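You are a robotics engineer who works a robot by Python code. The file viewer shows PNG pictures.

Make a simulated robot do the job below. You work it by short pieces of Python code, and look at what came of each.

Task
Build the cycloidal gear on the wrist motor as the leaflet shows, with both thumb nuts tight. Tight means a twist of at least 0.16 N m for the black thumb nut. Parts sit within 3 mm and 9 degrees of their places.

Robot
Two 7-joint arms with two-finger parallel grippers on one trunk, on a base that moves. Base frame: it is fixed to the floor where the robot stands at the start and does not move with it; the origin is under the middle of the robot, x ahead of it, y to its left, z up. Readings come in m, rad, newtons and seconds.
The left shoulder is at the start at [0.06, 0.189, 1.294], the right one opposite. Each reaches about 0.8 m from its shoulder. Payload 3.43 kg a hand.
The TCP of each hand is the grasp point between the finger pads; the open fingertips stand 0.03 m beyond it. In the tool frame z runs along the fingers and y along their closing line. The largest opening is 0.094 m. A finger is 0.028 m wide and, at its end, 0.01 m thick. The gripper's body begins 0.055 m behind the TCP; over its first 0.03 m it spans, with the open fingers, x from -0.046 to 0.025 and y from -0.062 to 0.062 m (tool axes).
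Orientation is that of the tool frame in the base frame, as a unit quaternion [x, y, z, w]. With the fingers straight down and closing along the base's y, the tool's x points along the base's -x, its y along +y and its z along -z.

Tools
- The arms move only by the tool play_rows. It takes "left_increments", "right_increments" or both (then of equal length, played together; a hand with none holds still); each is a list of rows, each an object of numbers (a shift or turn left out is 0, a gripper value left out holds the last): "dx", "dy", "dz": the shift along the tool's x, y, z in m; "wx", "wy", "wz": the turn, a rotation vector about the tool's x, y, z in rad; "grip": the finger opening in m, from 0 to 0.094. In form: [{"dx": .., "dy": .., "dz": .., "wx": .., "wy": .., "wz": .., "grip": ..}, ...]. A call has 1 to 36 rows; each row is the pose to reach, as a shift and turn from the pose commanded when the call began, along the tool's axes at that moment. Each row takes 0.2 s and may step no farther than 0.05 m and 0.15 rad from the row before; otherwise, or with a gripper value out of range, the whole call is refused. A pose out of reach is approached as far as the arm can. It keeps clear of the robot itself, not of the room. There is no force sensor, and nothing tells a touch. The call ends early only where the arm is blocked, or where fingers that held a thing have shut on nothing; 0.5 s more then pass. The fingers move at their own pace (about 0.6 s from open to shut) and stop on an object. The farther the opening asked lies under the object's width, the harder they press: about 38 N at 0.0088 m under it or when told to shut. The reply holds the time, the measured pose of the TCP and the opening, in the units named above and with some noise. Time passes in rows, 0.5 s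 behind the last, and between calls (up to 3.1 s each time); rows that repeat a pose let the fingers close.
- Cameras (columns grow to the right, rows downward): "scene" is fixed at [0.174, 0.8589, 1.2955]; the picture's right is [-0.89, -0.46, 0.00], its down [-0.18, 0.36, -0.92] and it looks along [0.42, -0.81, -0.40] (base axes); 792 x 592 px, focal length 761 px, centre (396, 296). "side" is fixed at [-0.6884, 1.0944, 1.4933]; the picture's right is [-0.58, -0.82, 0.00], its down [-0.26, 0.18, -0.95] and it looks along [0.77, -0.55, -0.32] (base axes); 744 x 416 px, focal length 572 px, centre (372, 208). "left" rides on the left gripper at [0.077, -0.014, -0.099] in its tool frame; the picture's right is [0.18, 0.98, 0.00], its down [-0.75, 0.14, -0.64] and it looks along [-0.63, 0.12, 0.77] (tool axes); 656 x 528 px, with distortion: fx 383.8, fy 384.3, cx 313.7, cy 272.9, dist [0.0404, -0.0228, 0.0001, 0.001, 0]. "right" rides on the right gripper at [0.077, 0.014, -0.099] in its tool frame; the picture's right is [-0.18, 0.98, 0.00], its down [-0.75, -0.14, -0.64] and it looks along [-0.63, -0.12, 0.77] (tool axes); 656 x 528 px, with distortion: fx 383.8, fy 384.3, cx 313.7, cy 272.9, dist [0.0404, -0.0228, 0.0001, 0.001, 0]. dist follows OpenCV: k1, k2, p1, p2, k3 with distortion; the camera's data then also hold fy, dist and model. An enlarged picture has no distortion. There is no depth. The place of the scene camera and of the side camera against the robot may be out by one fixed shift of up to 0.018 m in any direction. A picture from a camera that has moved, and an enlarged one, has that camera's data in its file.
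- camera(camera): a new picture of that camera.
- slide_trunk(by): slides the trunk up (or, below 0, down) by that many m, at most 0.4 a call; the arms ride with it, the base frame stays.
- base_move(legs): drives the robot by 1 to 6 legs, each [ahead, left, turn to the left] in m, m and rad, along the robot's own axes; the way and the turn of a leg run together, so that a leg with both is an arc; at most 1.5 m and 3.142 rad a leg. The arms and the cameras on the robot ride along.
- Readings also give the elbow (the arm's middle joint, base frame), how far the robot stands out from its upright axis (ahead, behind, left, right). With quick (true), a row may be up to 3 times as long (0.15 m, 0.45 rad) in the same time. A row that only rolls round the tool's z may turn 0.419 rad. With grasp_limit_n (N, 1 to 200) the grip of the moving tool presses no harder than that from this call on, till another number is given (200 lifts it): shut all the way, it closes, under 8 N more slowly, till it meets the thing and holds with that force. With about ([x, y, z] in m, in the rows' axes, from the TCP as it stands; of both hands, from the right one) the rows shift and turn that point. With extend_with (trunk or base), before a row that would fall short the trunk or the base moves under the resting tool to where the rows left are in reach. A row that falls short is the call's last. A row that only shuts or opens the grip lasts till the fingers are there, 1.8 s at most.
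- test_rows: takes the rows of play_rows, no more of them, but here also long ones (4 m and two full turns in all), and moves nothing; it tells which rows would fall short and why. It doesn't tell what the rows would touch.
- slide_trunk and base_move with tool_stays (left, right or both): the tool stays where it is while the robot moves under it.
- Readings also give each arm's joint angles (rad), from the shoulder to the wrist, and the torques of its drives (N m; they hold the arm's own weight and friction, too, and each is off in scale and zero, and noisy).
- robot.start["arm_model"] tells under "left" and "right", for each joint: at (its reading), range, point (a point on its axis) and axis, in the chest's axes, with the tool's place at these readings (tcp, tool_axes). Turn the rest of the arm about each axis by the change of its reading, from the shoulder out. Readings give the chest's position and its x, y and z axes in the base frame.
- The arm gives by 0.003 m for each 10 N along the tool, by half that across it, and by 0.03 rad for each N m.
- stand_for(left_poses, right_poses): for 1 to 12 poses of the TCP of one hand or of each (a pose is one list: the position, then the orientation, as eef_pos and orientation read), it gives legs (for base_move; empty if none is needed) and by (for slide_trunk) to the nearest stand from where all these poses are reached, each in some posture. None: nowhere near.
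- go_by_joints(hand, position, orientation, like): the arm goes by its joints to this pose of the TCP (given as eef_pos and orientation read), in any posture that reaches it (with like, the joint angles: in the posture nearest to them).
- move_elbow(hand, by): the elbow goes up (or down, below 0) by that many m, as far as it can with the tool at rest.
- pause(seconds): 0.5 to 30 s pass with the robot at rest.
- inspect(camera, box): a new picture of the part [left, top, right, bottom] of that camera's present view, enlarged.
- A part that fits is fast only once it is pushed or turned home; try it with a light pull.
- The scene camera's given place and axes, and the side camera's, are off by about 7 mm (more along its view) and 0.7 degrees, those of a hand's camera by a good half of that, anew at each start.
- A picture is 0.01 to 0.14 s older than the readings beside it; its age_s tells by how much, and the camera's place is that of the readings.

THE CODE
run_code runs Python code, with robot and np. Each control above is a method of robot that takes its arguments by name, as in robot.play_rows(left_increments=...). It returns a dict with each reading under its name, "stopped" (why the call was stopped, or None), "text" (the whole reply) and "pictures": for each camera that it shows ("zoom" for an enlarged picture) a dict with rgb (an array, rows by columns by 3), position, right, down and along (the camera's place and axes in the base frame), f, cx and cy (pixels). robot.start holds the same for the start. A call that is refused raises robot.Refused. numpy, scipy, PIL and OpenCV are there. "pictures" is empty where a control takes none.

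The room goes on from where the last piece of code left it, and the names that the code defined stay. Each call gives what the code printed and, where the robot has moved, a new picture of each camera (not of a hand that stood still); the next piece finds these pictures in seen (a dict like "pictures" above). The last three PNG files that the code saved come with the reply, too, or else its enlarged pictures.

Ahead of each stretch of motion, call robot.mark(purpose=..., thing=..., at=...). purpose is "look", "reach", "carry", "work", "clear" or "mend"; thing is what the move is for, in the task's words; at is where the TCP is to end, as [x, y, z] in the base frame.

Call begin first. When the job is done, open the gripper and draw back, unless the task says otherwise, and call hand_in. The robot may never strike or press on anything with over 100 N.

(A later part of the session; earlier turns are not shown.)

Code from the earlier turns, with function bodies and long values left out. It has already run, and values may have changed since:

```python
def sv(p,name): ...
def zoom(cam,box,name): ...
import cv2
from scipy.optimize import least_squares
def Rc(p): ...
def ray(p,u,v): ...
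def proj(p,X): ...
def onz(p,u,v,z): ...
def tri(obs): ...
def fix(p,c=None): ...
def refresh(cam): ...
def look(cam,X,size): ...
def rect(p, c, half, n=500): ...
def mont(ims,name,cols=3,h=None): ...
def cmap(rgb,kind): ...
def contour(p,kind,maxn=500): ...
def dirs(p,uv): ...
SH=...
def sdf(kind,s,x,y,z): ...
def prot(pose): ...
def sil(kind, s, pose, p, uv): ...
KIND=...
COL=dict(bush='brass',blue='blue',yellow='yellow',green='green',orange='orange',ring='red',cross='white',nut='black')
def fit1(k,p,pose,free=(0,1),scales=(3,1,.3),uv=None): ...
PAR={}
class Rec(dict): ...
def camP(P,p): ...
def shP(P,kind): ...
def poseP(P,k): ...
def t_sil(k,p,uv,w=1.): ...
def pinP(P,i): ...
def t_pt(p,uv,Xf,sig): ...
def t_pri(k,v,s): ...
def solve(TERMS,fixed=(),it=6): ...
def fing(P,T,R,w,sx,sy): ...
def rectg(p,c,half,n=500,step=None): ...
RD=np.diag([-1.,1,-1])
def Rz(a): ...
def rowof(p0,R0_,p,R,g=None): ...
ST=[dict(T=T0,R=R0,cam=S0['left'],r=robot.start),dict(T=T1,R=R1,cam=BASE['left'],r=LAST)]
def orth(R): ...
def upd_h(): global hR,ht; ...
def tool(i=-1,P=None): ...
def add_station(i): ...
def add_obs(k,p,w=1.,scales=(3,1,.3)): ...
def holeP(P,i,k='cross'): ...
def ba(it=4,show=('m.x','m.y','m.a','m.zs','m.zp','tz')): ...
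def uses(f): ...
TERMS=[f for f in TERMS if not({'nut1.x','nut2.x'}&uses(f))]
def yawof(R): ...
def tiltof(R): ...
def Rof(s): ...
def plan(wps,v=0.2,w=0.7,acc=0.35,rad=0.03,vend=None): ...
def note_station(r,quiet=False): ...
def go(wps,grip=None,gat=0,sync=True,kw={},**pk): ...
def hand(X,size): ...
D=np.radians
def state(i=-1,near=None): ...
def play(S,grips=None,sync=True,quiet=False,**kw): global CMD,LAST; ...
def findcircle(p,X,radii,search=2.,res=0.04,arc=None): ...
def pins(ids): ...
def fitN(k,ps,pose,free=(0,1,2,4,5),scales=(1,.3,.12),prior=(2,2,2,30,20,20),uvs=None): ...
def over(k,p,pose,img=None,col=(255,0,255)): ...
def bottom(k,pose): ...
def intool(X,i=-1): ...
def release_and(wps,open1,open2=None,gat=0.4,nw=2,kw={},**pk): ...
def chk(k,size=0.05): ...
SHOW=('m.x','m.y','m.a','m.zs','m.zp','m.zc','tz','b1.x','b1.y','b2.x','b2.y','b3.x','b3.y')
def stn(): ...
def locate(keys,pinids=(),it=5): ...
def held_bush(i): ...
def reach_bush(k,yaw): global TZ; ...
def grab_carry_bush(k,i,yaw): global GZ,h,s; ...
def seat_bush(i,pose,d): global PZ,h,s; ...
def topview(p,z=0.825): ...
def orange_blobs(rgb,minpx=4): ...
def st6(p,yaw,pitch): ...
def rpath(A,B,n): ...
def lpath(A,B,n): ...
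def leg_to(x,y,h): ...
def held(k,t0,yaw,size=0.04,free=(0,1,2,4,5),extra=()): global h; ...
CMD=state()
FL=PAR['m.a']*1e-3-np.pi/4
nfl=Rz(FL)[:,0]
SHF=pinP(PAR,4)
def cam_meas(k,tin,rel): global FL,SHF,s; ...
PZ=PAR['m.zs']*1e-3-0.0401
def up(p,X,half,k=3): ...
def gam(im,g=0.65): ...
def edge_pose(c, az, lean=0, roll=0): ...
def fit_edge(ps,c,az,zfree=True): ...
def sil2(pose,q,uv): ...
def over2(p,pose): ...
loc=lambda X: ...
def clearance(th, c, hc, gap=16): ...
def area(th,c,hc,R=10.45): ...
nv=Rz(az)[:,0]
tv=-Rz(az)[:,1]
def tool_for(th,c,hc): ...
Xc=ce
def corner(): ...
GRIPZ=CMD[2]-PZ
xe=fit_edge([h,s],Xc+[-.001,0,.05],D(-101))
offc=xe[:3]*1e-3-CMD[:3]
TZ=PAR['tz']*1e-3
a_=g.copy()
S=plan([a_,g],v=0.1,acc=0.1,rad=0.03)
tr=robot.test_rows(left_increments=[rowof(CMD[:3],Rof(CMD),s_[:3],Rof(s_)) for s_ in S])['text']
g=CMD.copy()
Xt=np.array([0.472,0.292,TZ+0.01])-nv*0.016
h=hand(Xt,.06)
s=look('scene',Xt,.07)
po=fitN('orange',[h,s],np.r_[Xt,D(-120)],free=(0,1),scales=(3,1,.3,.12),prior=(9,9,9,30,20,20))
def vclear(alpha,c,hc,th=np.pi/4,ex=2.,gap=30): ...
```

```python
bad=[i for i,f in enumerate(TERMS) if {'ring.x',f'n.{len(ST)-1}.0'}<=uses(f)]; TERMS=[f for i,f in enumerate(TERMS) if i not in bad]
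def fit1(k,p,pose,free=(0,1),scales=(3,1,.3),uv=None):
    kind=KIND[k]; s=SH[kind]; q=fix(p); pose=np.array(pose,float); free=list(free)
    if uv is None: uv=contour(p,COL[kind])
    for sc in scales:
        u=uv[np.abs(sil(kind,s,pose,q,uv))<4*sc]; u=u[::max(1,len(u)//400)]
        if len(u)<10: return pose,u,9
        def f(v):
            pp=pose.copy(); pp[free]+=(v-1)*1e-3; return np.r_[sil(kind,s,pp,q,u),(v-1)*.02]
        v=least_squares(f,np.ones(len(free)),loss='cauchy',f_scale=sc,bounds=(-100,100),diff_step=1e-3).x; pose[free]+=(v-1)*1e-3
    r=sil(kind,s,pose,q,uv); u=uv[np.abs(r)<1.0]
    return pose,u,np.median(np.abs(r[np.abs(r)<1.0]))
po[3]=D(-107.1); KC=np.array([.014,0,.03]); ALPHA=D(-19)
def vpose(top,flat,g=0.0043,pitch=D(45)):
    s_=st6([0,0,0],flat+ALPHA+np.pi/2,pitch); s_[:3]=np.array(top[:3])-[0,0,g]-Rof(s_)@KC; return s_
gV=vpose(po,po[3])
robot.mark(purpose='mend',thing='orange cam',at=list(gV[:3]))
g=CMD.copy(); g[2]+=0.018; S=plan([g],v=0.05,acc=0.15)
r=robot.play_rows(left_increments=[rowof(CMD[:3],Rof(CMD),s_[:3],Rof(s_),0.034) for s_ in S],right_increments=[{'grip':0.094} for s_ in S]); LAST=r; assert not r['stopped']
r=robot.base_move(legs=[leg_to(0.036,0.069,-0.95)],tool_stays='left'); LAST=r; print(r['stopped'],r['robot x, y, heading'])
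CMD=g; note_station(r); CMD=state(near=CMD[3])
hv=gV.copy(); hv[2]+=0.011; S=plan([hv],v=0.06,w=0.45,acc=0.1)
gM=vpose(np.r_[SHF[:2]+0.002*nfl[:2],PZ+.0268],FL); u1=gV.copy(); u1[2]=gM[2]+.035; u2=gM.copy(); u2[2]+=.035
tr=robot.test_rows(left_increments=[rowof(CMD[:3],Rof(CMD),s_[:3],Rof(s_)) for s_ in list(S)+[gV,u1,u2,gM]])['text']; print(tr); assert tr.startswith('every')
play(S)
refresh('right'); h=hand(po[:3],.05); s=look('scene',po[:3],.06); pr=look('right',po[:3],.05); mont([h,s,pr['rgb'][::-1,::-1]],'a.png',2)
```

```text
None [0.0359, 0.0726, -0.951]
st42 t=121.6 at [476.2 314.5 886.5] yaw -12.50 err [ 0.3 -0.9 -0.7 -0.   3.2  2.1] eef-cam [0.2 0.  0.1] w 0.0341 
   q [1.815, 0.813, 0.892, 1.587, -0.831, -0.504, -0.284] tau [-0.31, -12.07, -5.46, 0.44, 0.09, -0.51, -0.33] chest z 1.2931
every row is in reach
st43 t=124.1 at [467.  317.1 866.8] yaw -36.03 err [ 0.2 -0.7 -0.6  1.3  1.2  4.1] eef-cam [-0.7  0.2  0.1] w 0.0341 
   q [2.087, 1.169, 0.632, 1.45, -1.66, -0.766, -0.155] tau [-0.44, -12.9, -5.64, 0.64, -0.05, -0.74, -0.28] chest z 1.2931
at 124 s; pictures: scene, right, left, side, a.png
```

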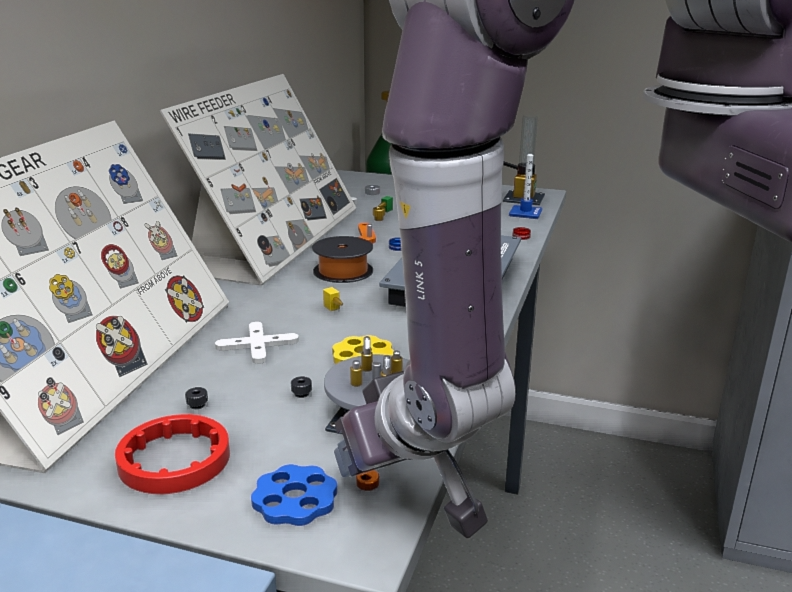

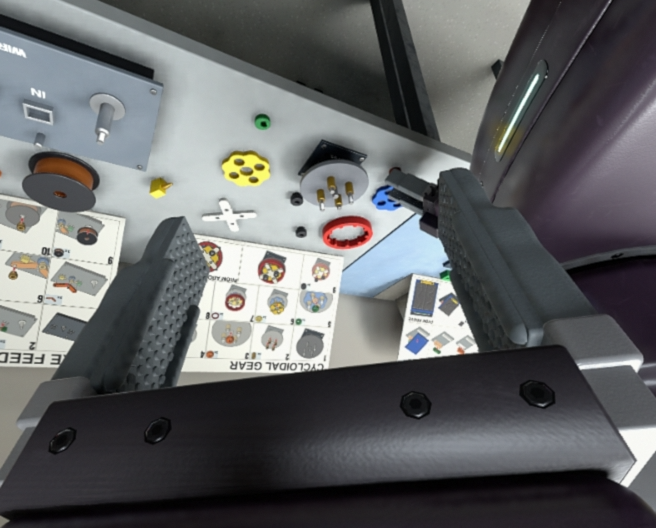

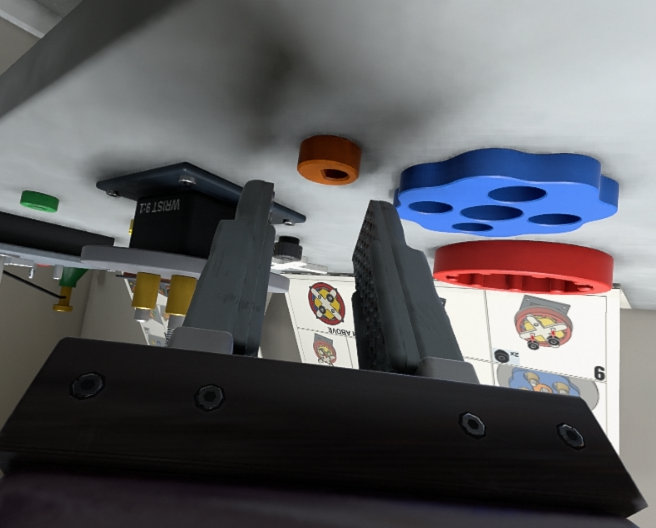

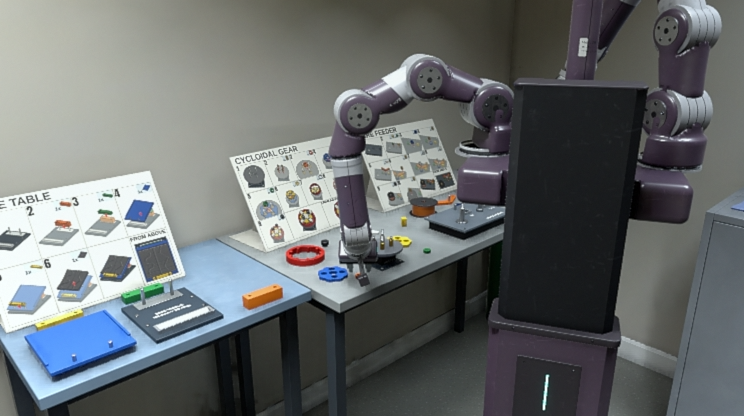

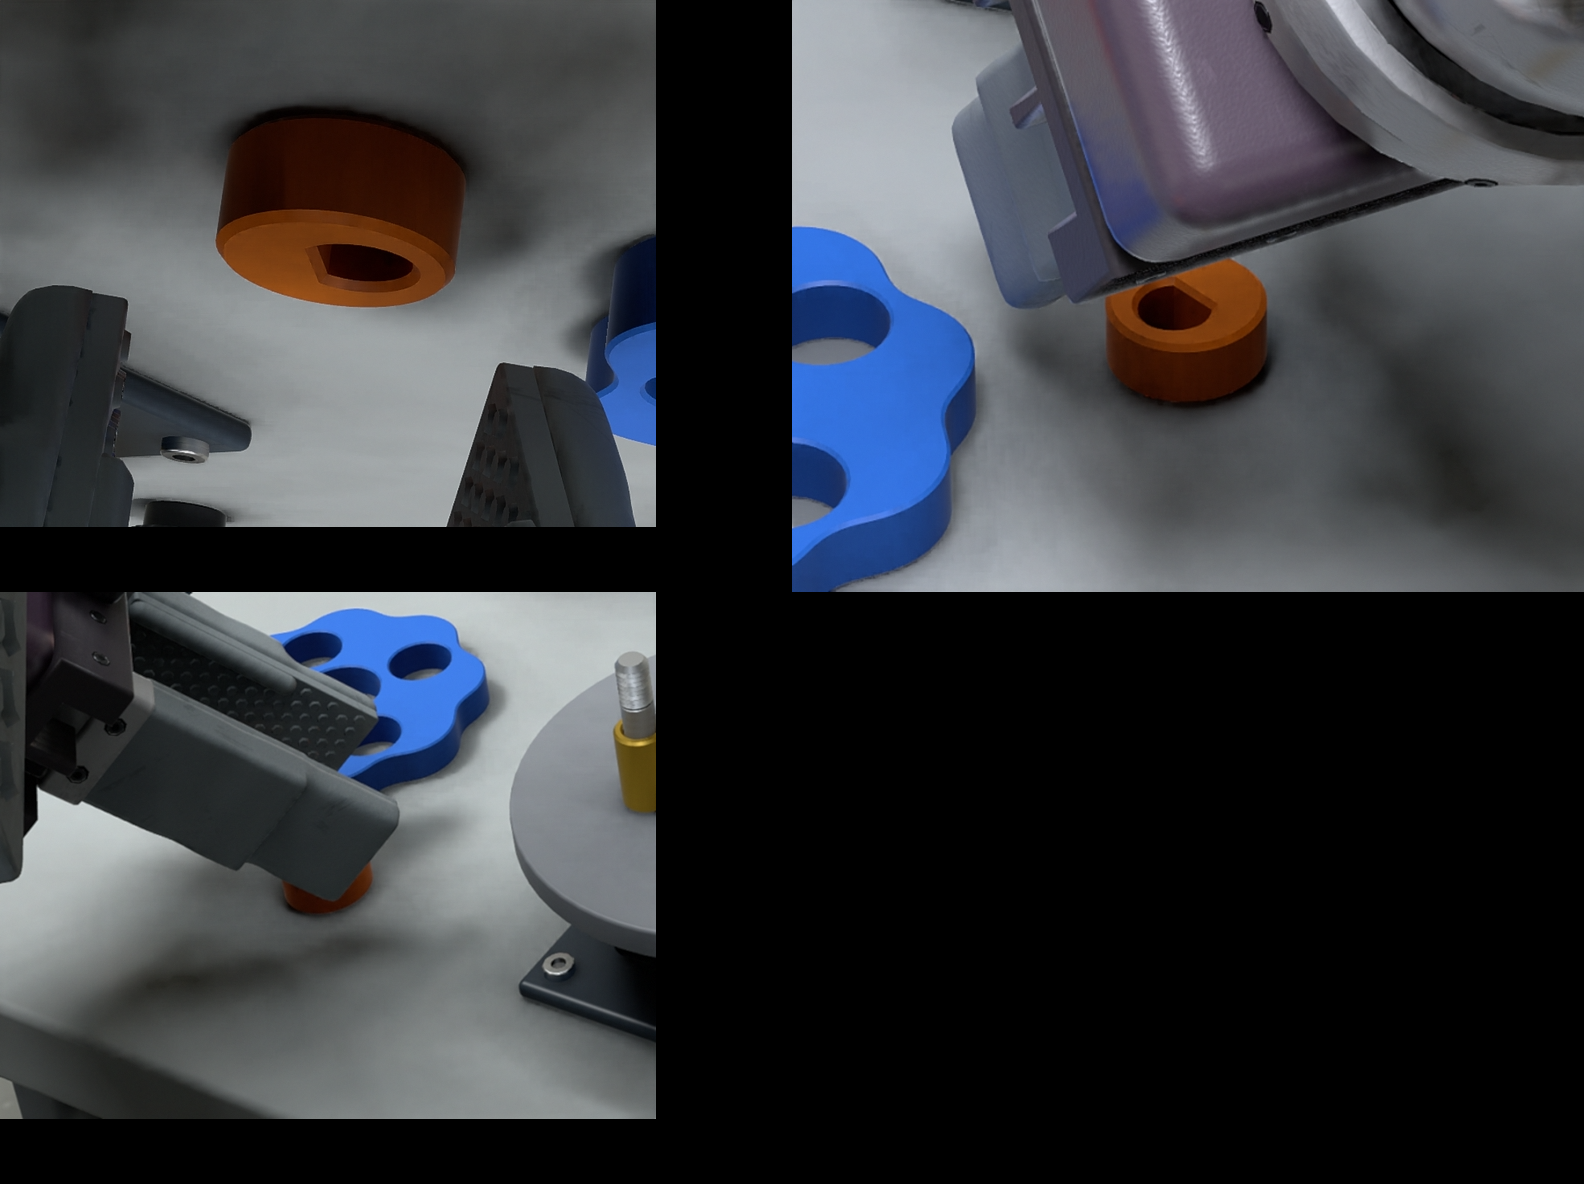

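```python
PAR['orange.x'],PAR['orange.y'],PAR['orange.a']=po[0]*1e3,po[1]*1e3,po[3]*1e3
add_obs('orange',s,scales=(1,.3)); locate(['orange','blue','green'],it=4)
def corner_vs(X):
    p_,R_=tool(-1,PAR); dv=np.array(X[:3])-(p_+R_@KC); a_=np.arctan2(R_[1,1],R_[0,1])-np.pi/2
    print('target-corner world',dv*1e3,'fwd,left',(Rz(-a_)@dv)[:2]*1e3,'yaw',np.degrees(a_),'pitch',np.degrees(np.arccos(-R_[2,2])),'roll',np.degrees(np.arcsin(R_[2,1]))); return dv
dv=corner_vs(poseP(PAR,'orange')[:3]-[0,0,.0043]); assert np.abs(dv[:2]).max()<0.003 and abs(dv[2]+.011)<0.003
a_=CMD.copy(); a_[:2]+=dv[:2]; a_[2]-=.003; g=a_.copy(); g[2]=CMD[2]+dv[2]
go([a_,g],v=0.03,acc=0.08,rad=0.002,sync=False)
locate(['orange','blue','green'],it=4); dv=corner_vs(poseP(PAR,'orange')[:3]-[0,0,.0043])
refresh('right'); h=hand(po[:3],.05); s=look('scene',po[:3],.06); pr=look('right',po[:3],.05); mont([over('orange',h,poseP(PAR,'orange')),s,pr['rgb'][::-1,::-1]],'a.png',2)
```

```text
orange scene [0.  0.5 0.  0. ] 362 0.1
orange left [ 1.4 -0.1  0.   0. ] 878 0.11
blue left [ 1.1 -0.1  0.  -1.8] 1047 0.07
green left [0.4 0.1 0.  0. ] 540 0.09
cost 645.1 m.x=523.18(0.24) m.y=202.52(0.21) m.a=-635.80(1.16) m.zs=910.07(0.29) m.zp=898.11(0.29) m.zc=889.52(0.31) tz=819.86(0.28) b1.x=433.51(0.28) b1.y=389.52(0.26) b2.x=457.90(0.26) b2.y=320.82(0.23) b3.x=493.26(0.26) b3.y=279.35(0.23)
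left [ 0.0352 -2.8027 -0.0774  4.7514 -2.9901  1.0521] scene [-2.2903 -2.0186 15.2985 -2.9448 14.6301 -0.5839]
station [-0.11 -0.44 -0.51 -1.87 -0.05  0.06] [ 0.24 -0.58 -0.61]
target-corner world [ -0.1081   1.1411 -10.0413] fwd,left [-0.7592  0.8588] yaw -36.06791168084641 pitch 44.97412706256538 roll -0.07716049297037837
st44 t=125.2 at [467.  318.4 857.3] yaw -35.95 err [ 0.3 -0.4  0.1  2.3  2.8  3.5] eef-cam [-0.4 -0.3  0.5] w 0.0341 
   q [2.089, 1.206, 0.623, 1.419, -1.662, -0.766, -0.152] tau [-0.64, -12.97, -5.31, 0.38, 0.05, -0.8, -0.31] chest z 1.2931
orange left [-0.1  0.4  0.   0. ] 722 0.29
blue left [-0.6  0.3  0.   0.3] 696 0.1
green left [-2.2  6.7  0.   0. ] 456 0.14
cost 748.1 m.x=523.19(0.24) m.y=202.51(0.21) m.a=-635.79(1.16) m.zs=910.16(0.28) m.zp=898.19(0.28) m.zc=889.60(0.30) tz=819.93(0.27) b1.x=433.53(0.28) b1.y=389.53(0.25) b2.x=457.92(0.26) b2.y=320.82(0.23) b3.x=493.29(0.25) b3.y=279.35(0.23)
left [ 0.0225 -2.7776 -0.1496  4.7168 -3.062   0.9993] scene [-2.3387 -2.1479 15.237  -2.994  14.6668 -0.5878]
station [-0.04  0.1  -0.2  -1.74 -2.04 -1.16] [ 0.43 -0.27  0.02]
target-corner world [ 0.0419 -0.4584 -0.5348] fwd,left [ 0.3034 -0.3462] yaw -36.01613753917376 pitch 44.832188176421646 roll -0.12405898596550942
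at 125 s; pictures: scene, left, side, a.png
```

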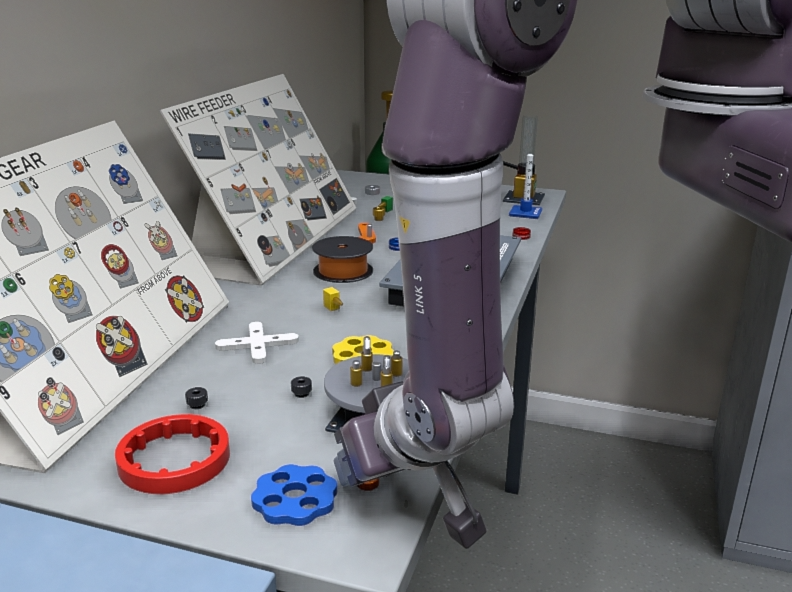

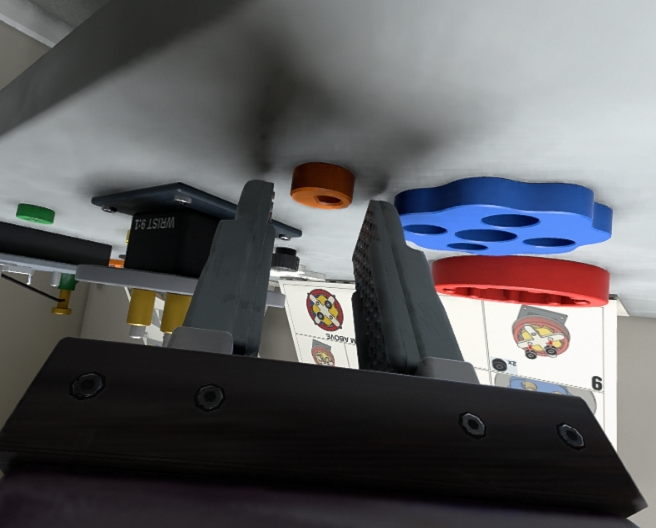

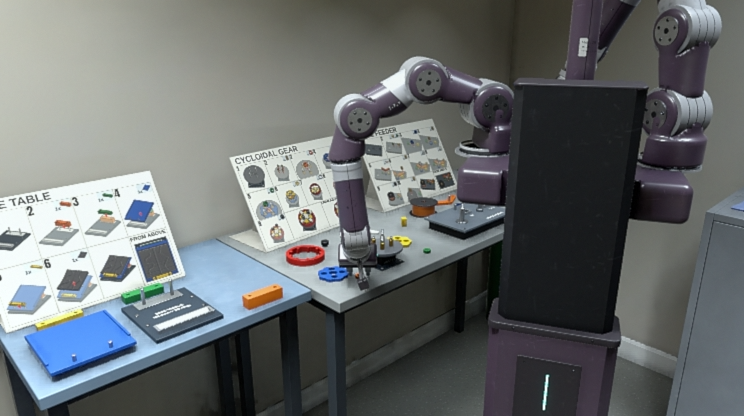

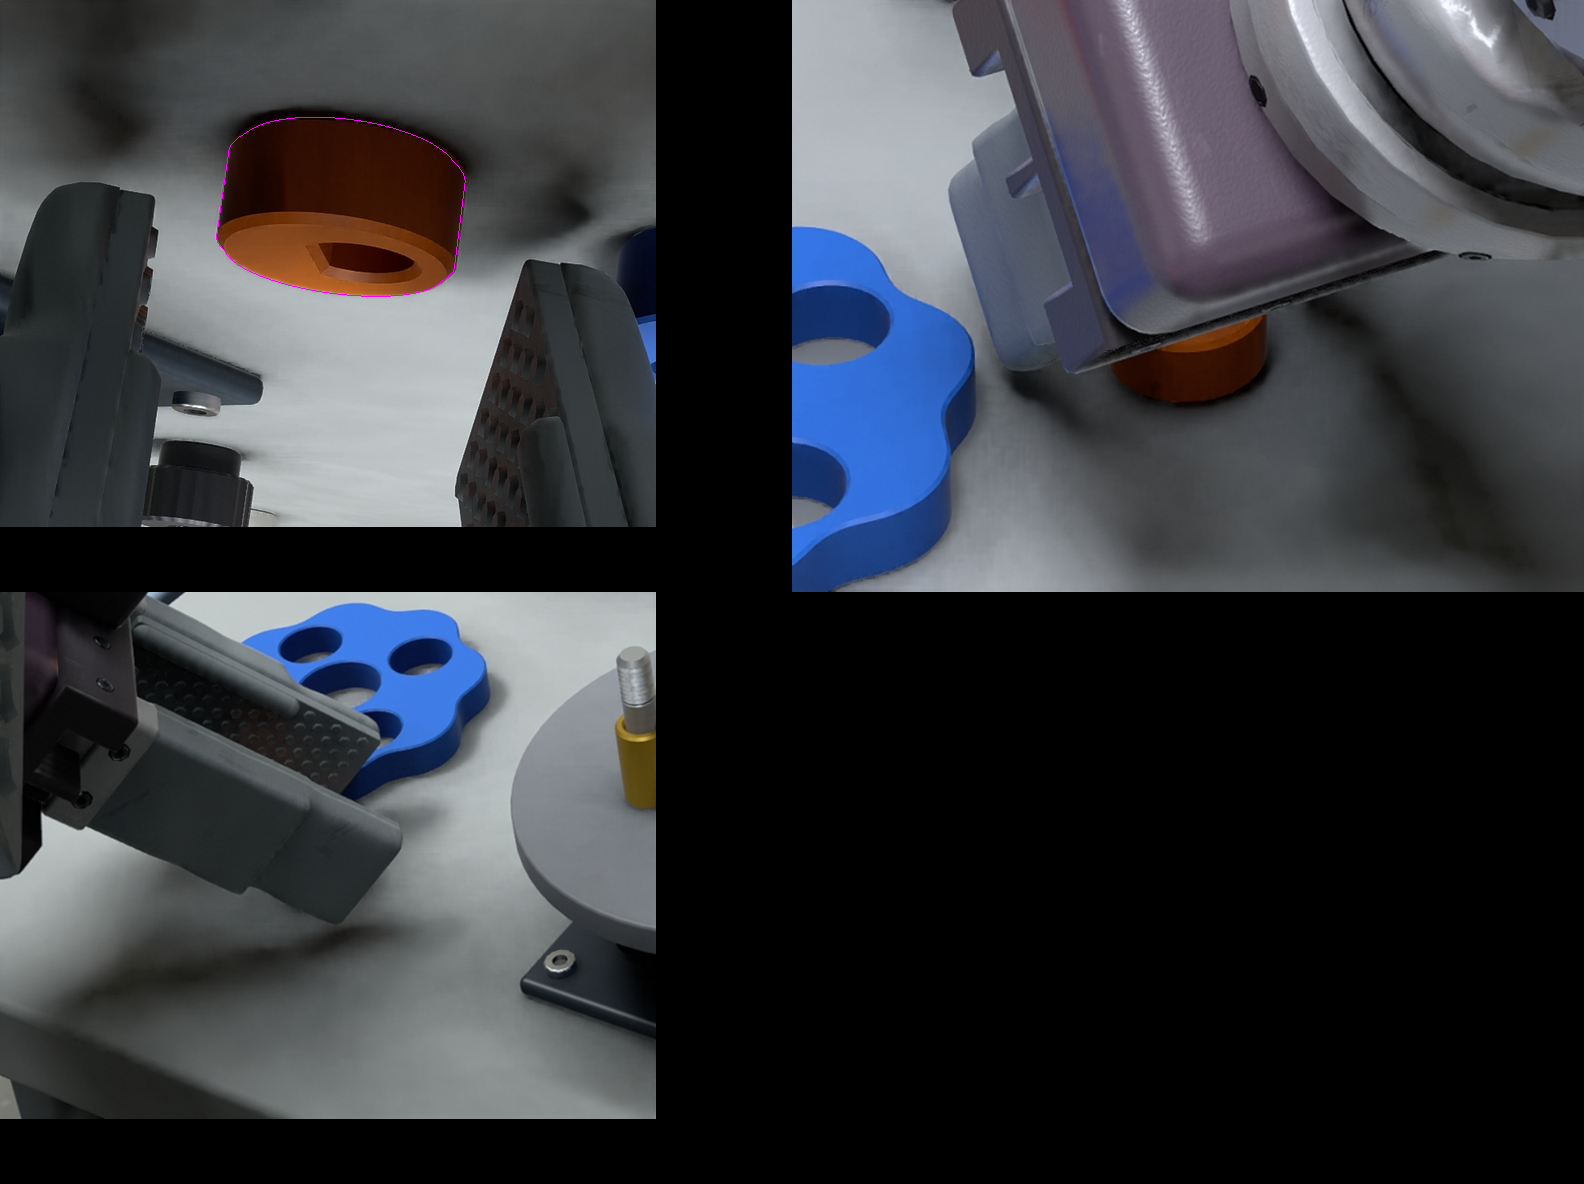

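```python
def drop_terms(st,key=None):
    global TERMS
    TERMS=[f for f in TERMS if not({f'n.{st}.0','c.left.0'}|({key} if key else set()))<=uses(f)]
drop_terms(43,'green.x'); drop_terms(44,'green.x'); ba(3,SHOW)
g=CMD.copy(); g[2]-=0.0007
play([g,g],{1:0.0},sync=False)
def heldV(k,Trel=None,extra=(),free=(0,1,2,4,5),size=.04):
    # Trel: (position, rotation) of the part in the tool frame
    global h
    add_station(len(ST)-1); p_,R_=tool(-1,PAR); X=p_+R_@Trel[0]; Rw=R_@Trel[1]@RD; h=hand(X-[0,0,.004],size)
    pose=fitN(k,[h,*extra],np.r_[X,yawof(Rw),tiltof(Rw)],free=free,prior=(1,1,1,30,30,30)); T2=(R_.T@(pose[:3]-p_),R_.T@prot(pose))
    print('in tool',T2[0]*1e3,'tilt deg',np.degrees(pose[4:]),'above corner',(pose[:3]-(p_+R_@KC))*1e3); return pose,T2
p_,R_=tool(-2,PAR); X=poseP(PAR,'orange'); TR=(R_.T@(X[:3]+[0,0,.0005]-p_)*[1,0,1],R_.T@prot(X))
pose,TR=heldV('orange',TR); im0=over('orange',h,pose)
assert 0.020<LAST['left_gripper_width']<0.0235
PZ=PAR['m.zs']*1e-3-0.0401; SHF=pinP(PAR,4)
gM=vpose(np.r_[SHF[:2]+0.002*nfl[:2],PZ+.0268],FL); u1=CMD.copy(); u1[2]=gM[2]+.035; u2=gM.copy(); u2[2]+=.035; u3=gM.copy(); u3[2]+=.007
robot.mark(purpose='carry',thing='orange cam',at=list(gM[:3]))
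go([u1,u2,u3],v=0.1,w=0.4,acc=0.1,rad=[0.04,0.012])
refresh('right'); h=hand(SHF+[0,0,.008],.05); s=look('scene',SHF+[0,0,.008],.06); pr=look('right',SHF,.05); mont([im0,h,s,pr['rgb'][::-1,::-1]],'a.png',2)
```

```text
cost 672.1 m.x=523.22(0.24) m.y=202.52(0.21) m.a=-635.83(1.16) m.zs=910.12(0.28) m.zp=898.16(0.28) m.zc=889.56(0.30) tz=819.87(0.28) b1.x=433.55(0.28) b1.y=389.54(0.26) b2.x=457.95(0.26) b2.y=320.82(0.23) b3.x=493.31(0.26) b3.y=279.35(0.23)
left [ 0.0565 -2.7599 -0.1156  4.8734 -3.2944  1.0719] scene [-2.4143 -2.115  15.1584 -2.985  14.7207 -0.7183]
st45 t=126.5 at [466.3 318.4 855.7] yaw -36.06 err [-0.4 -0.4 -0.8  0.4  0.3  1.6] eef-cam [-0.6 -0.6  0.6] w 0.022 
   q [2.089, 1.21, 0.625, 1.417, -1.662, -0.768, -0.155] tau [-0.46, -12.69, -5.62, 0.34, -0.05, -0.78, -0.25] chest z 1.2931
fit orange [(594, 994)]
in tool [10.3713  0.0721 27.1216] tilt deg [0.5711 0.6591] above corner [ 0.4808 -0.2518  4.6003]
st46 t=130.4 at [513.2 201.7 929.8] yaw -10.45 err [ 0.9 -0.9 -0.9 -0.7  0.4  2.5] eef-cam [ 0.4  0.3 -0.1] w 0.0221 
   q [1.538, 0.766, 1.049, 1.758, -0.578, -1.124, -0.332] tau [-0.64, -10.34, -4.67, 1.45, -0.12, -0.69, -0.29] chest z 1.2931
at 130 s; pictures: scene, left, side, a.png
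```

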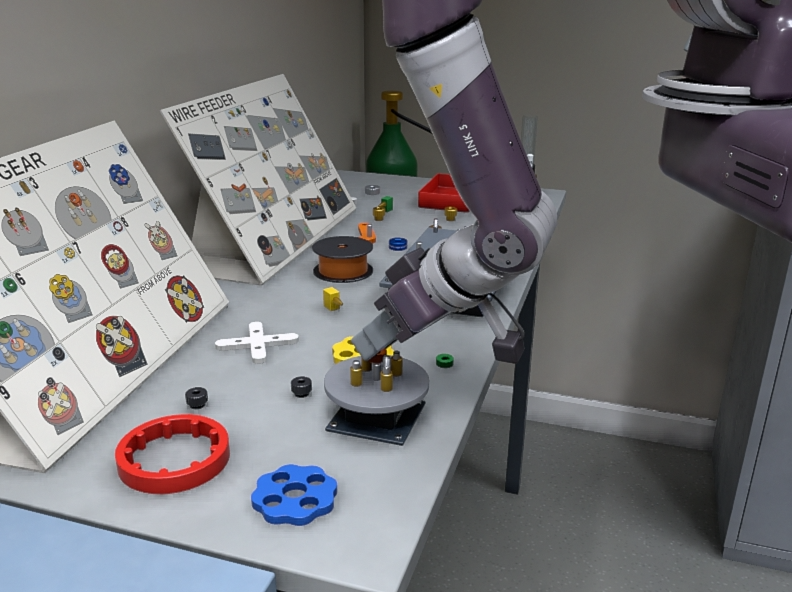

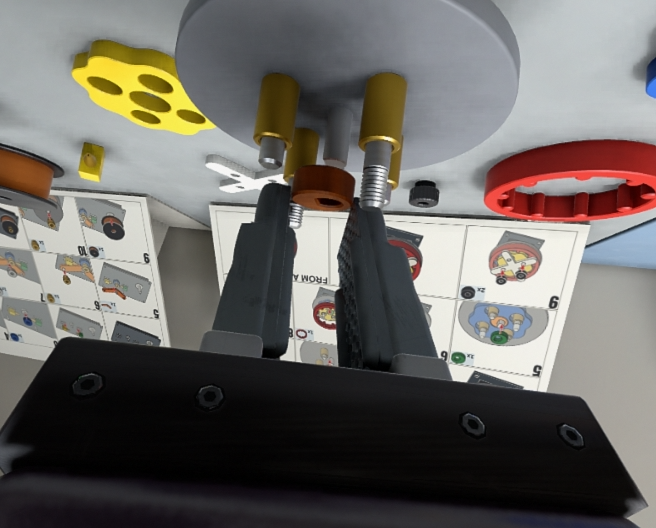

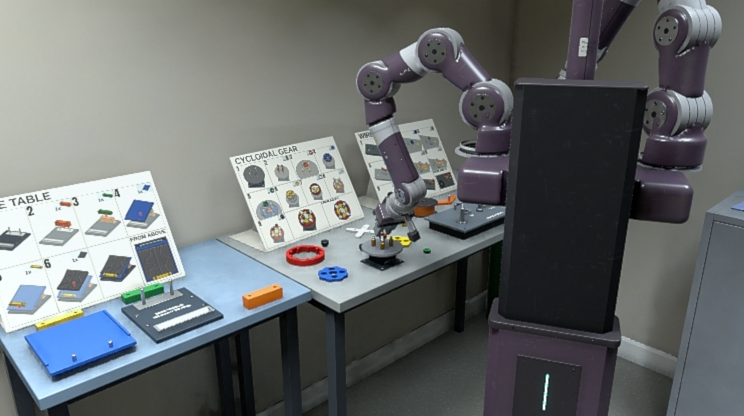

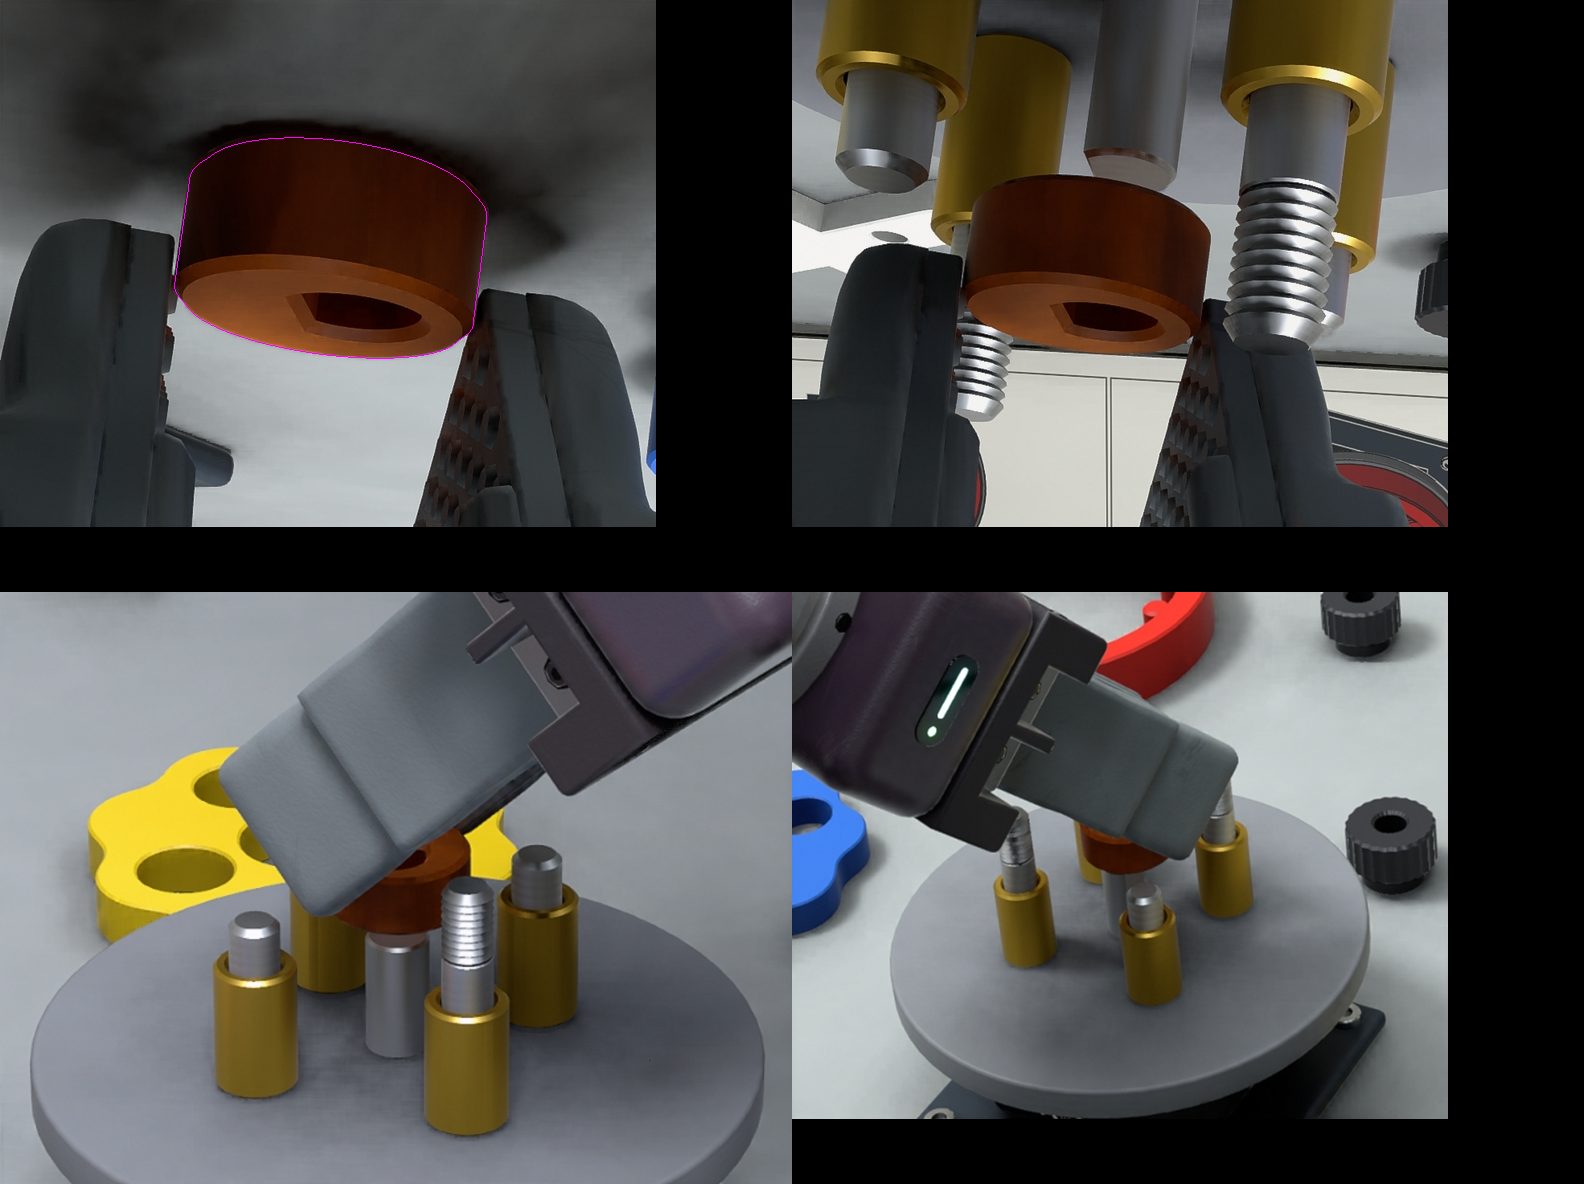

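```python
v=locate(['yellow','ring'],[3],it=4)
def camV(k):
    global s,TR,SHF,FL
    SHF=pinP(PAR,4); s=look('scene',SHF+[0,0,.008],.06); pose,TR=heldV(k,TR,[s],size=.05)
    hb=pose[:3]+prot(pose)@np.array([SH[k]['ex'],0,-SH[k]['h']])*1e-3; d=SHF-hb; print('shaft - hole bottom',d*1e3,'flat',np.degrees(pose[3]),'want',np.degrees(FL))
    ims=[]
    for p in(h,s):
        im=over(k,p,pose,gam(p['rgb'],.8)); q=camP(PAR,p); t=np.linspace(0,2*np.pi,40)
        for i in range(5):
            r_=.003 if i<4 else .0045; uv=proj(q,pinP(PAR,i)+r_*np.stack([np.cos(t),np.sin(t),0*t],1))-.5; cv2.polylines(im,[(uv*16).astype(np.int32)],True,(0,255,0),1,cv2.LINE_AA,4)
        ims.append(im)
    mont(ims+[gam(rect(camP(PAR,h),pose,.0125))],'a.png',2); return pose,d
pose,d=camV('orange')
```

```text
yellow left [-2.5  1.   0.   1.8] 834 0.21
ring left [-1.  -0.7  0.   0.6] 1751 0.16
pin 3 [ 3.45 -2.04 -0.44  2.95]
cost 691.6 m.x=523.21(0.23) m.y=202.49(0.21) m.a=-635.83(1.15) m.zs=910.15(0.27) m.zp=898.19(0.27) m.zc=889.58(0.30) tz=819.88(0.27) b1.x=433.55(0.28) b1.y=389.50(0.25) b2.x=457.94(0.26) b2.y=320.79(0.23) b3.x=493.31(0.25) b3.y=279.31(0.23)
left [ 0.059  -2.7323 -0.1082  4.9279 -3.4186  0.9178] scene [-2.4158 -2.1529 15.1827 -3.0045 14.7379 -0.7728]
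station [ 0.8   0.61  0.37 -0.64 -0.26 -2.69] [ 0.76 -0.24  0.02]
fit orange [(300, 1121), (149, 334)]
in tool [10.9126  0.185  26.569 ] tilt deg [-0.683  -0.1741] above corner [-0.1949  0.2298  4.6094]
shaft - hole bottom [-0.7462  0.3586 -4.3627] flat -81.48193392650263 want -81.41060671336396
at 130 s; pictures: a.png
```

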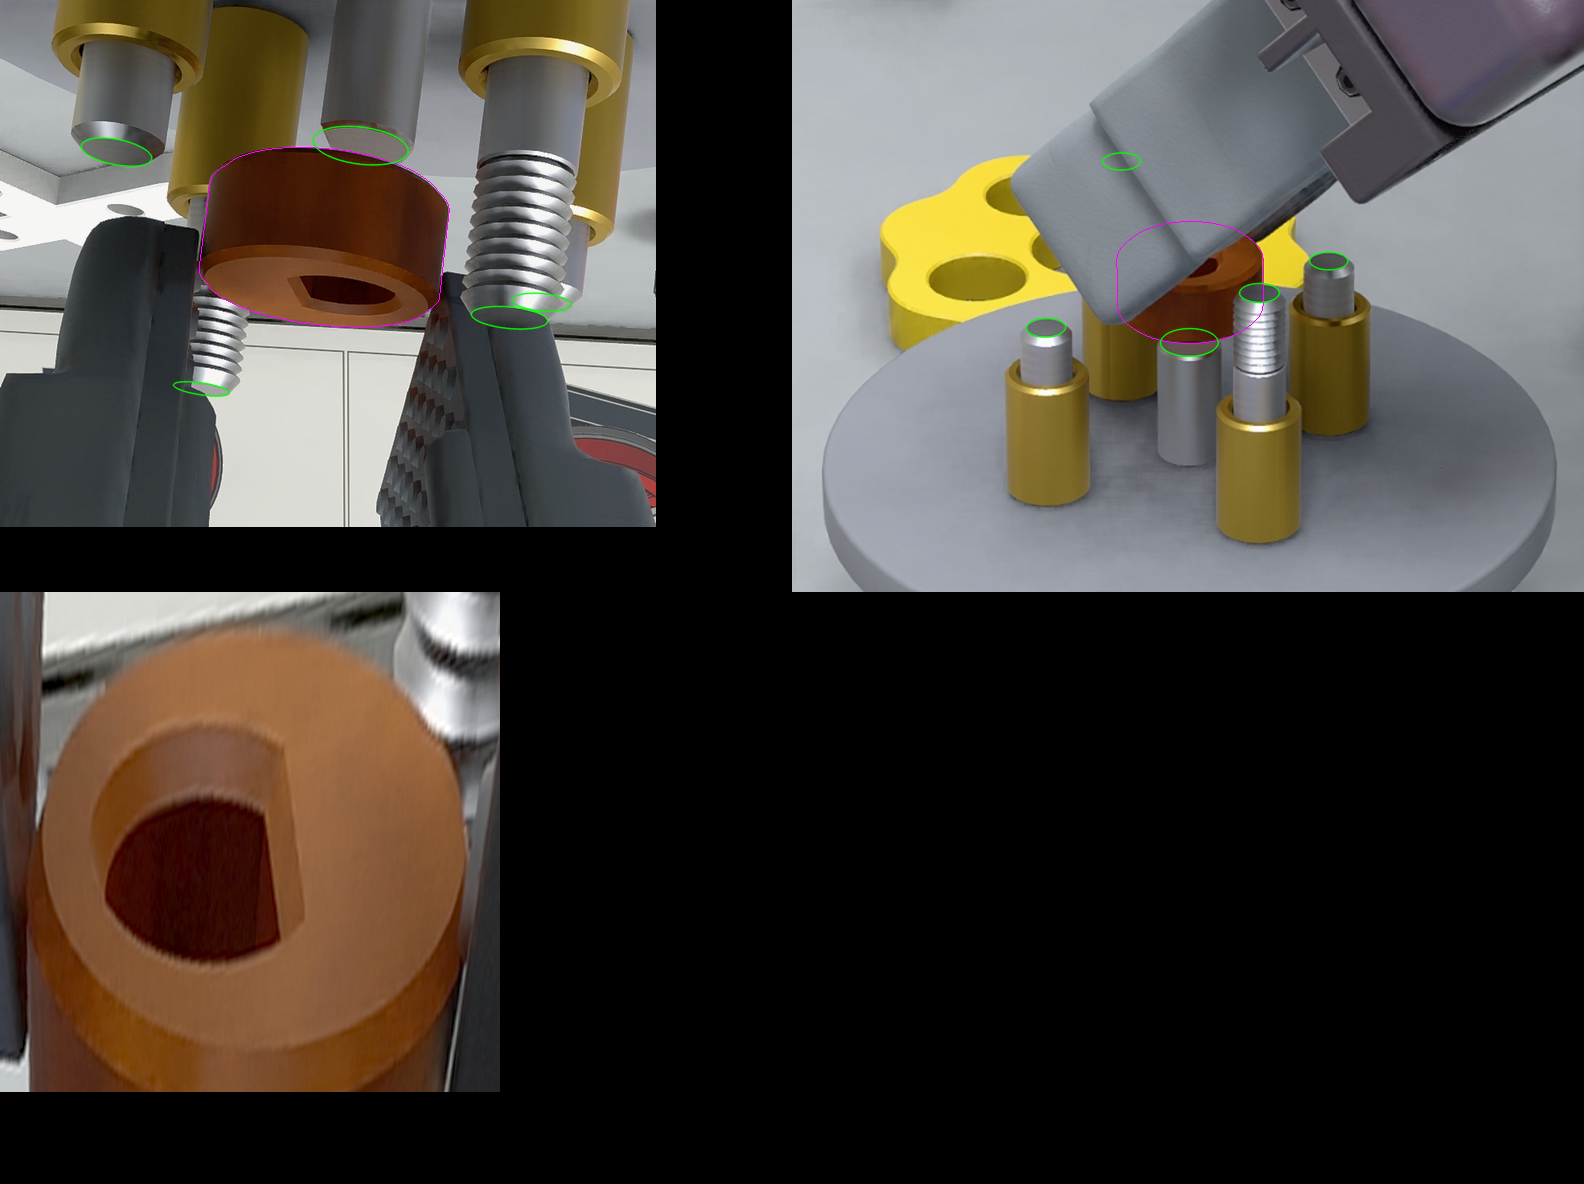

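```python
def nudge(s_,about,dxyz,dyaw):
    R=Rz(dyaw)@Rof(s_); return np.r_[about+Rz(dyaw)@(s_[:3]-about)+dxyz,s_[3]+dyaw,tiltof(R)]
TR=(TR[0],TR[1]@Rz(D(-1.3)))
g=nudge(CMD,SHF,d+[0,0,.0005],D(1.0))
robot.mark(purpose='carry',thing='orange cam',at=list(g[:3]-[0,0,.003]))
go([g],v=0.02,acc=0.05,sync=False)
v=locate(['yellow','ring'],[3],it=4); pose,d=camV('orange')
```

```text
st47 t=131.2 at [512.4 201.3 926.4] yaw -9.57 err [ 0.5 -1.2 -0.1 -2.7 -2.7  3.2] eef-cam [0.  0.4 0.3] w 0.0221 
   q [1.531, 0.778, 1.054, 1.749, -0.562, -1.134, -0.326] tau [-0.92, -9.88, -4.37, 1.23, -0.07, -0.86, -0.26] chest z 1.2931
yellow left [-2.3  1.3  0.   8. ] 819 0.28
ring left [-3.1 -1.3  0.   4.2] 1545 0.27
pin 3 [ 2.08 -0.02  1.04  2.5 ]
cost 766.4 m.x=523.14(0.23) m.y=202.54(0.20) m.a=-635.97(1.15) m.zs=910.21(0.26) m.zp=898.29(0.26) m.zc=889.65(0.29) tz=819.88(0.26) b1.x=433.54(0.27) b1.y=389.50(0.25) b2.x=457.93(0.25) b2.y=320.79(0.22) b3.x=493.30(0.25) b3.y=279.32(0.22)
left [ 0.0587 -2.7803 -0.09    4.5515 -3.3694  1.0223] scene [-2.3811 -2.1838 15.1726 -3.0469 14.7123 -0.7354]
station [-1.26 -0.69  0.21 -6.01  2.15  2.05] [ 0.71 -2.54 -0.22]
fit orange [(368, 1095), (127, 344)]
in tool [10.5671  0.544  27.1101] tilt deg [-0.7044 -0.331 ] above corner [0.4604 0.4671 4.4724]
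shaft - hole bottom [-0.8669  2.0438 -0.0978] flat -81.81313950506278 want -81.41060671336396
at 131 s; pictures: scene, left, side, a.png
```

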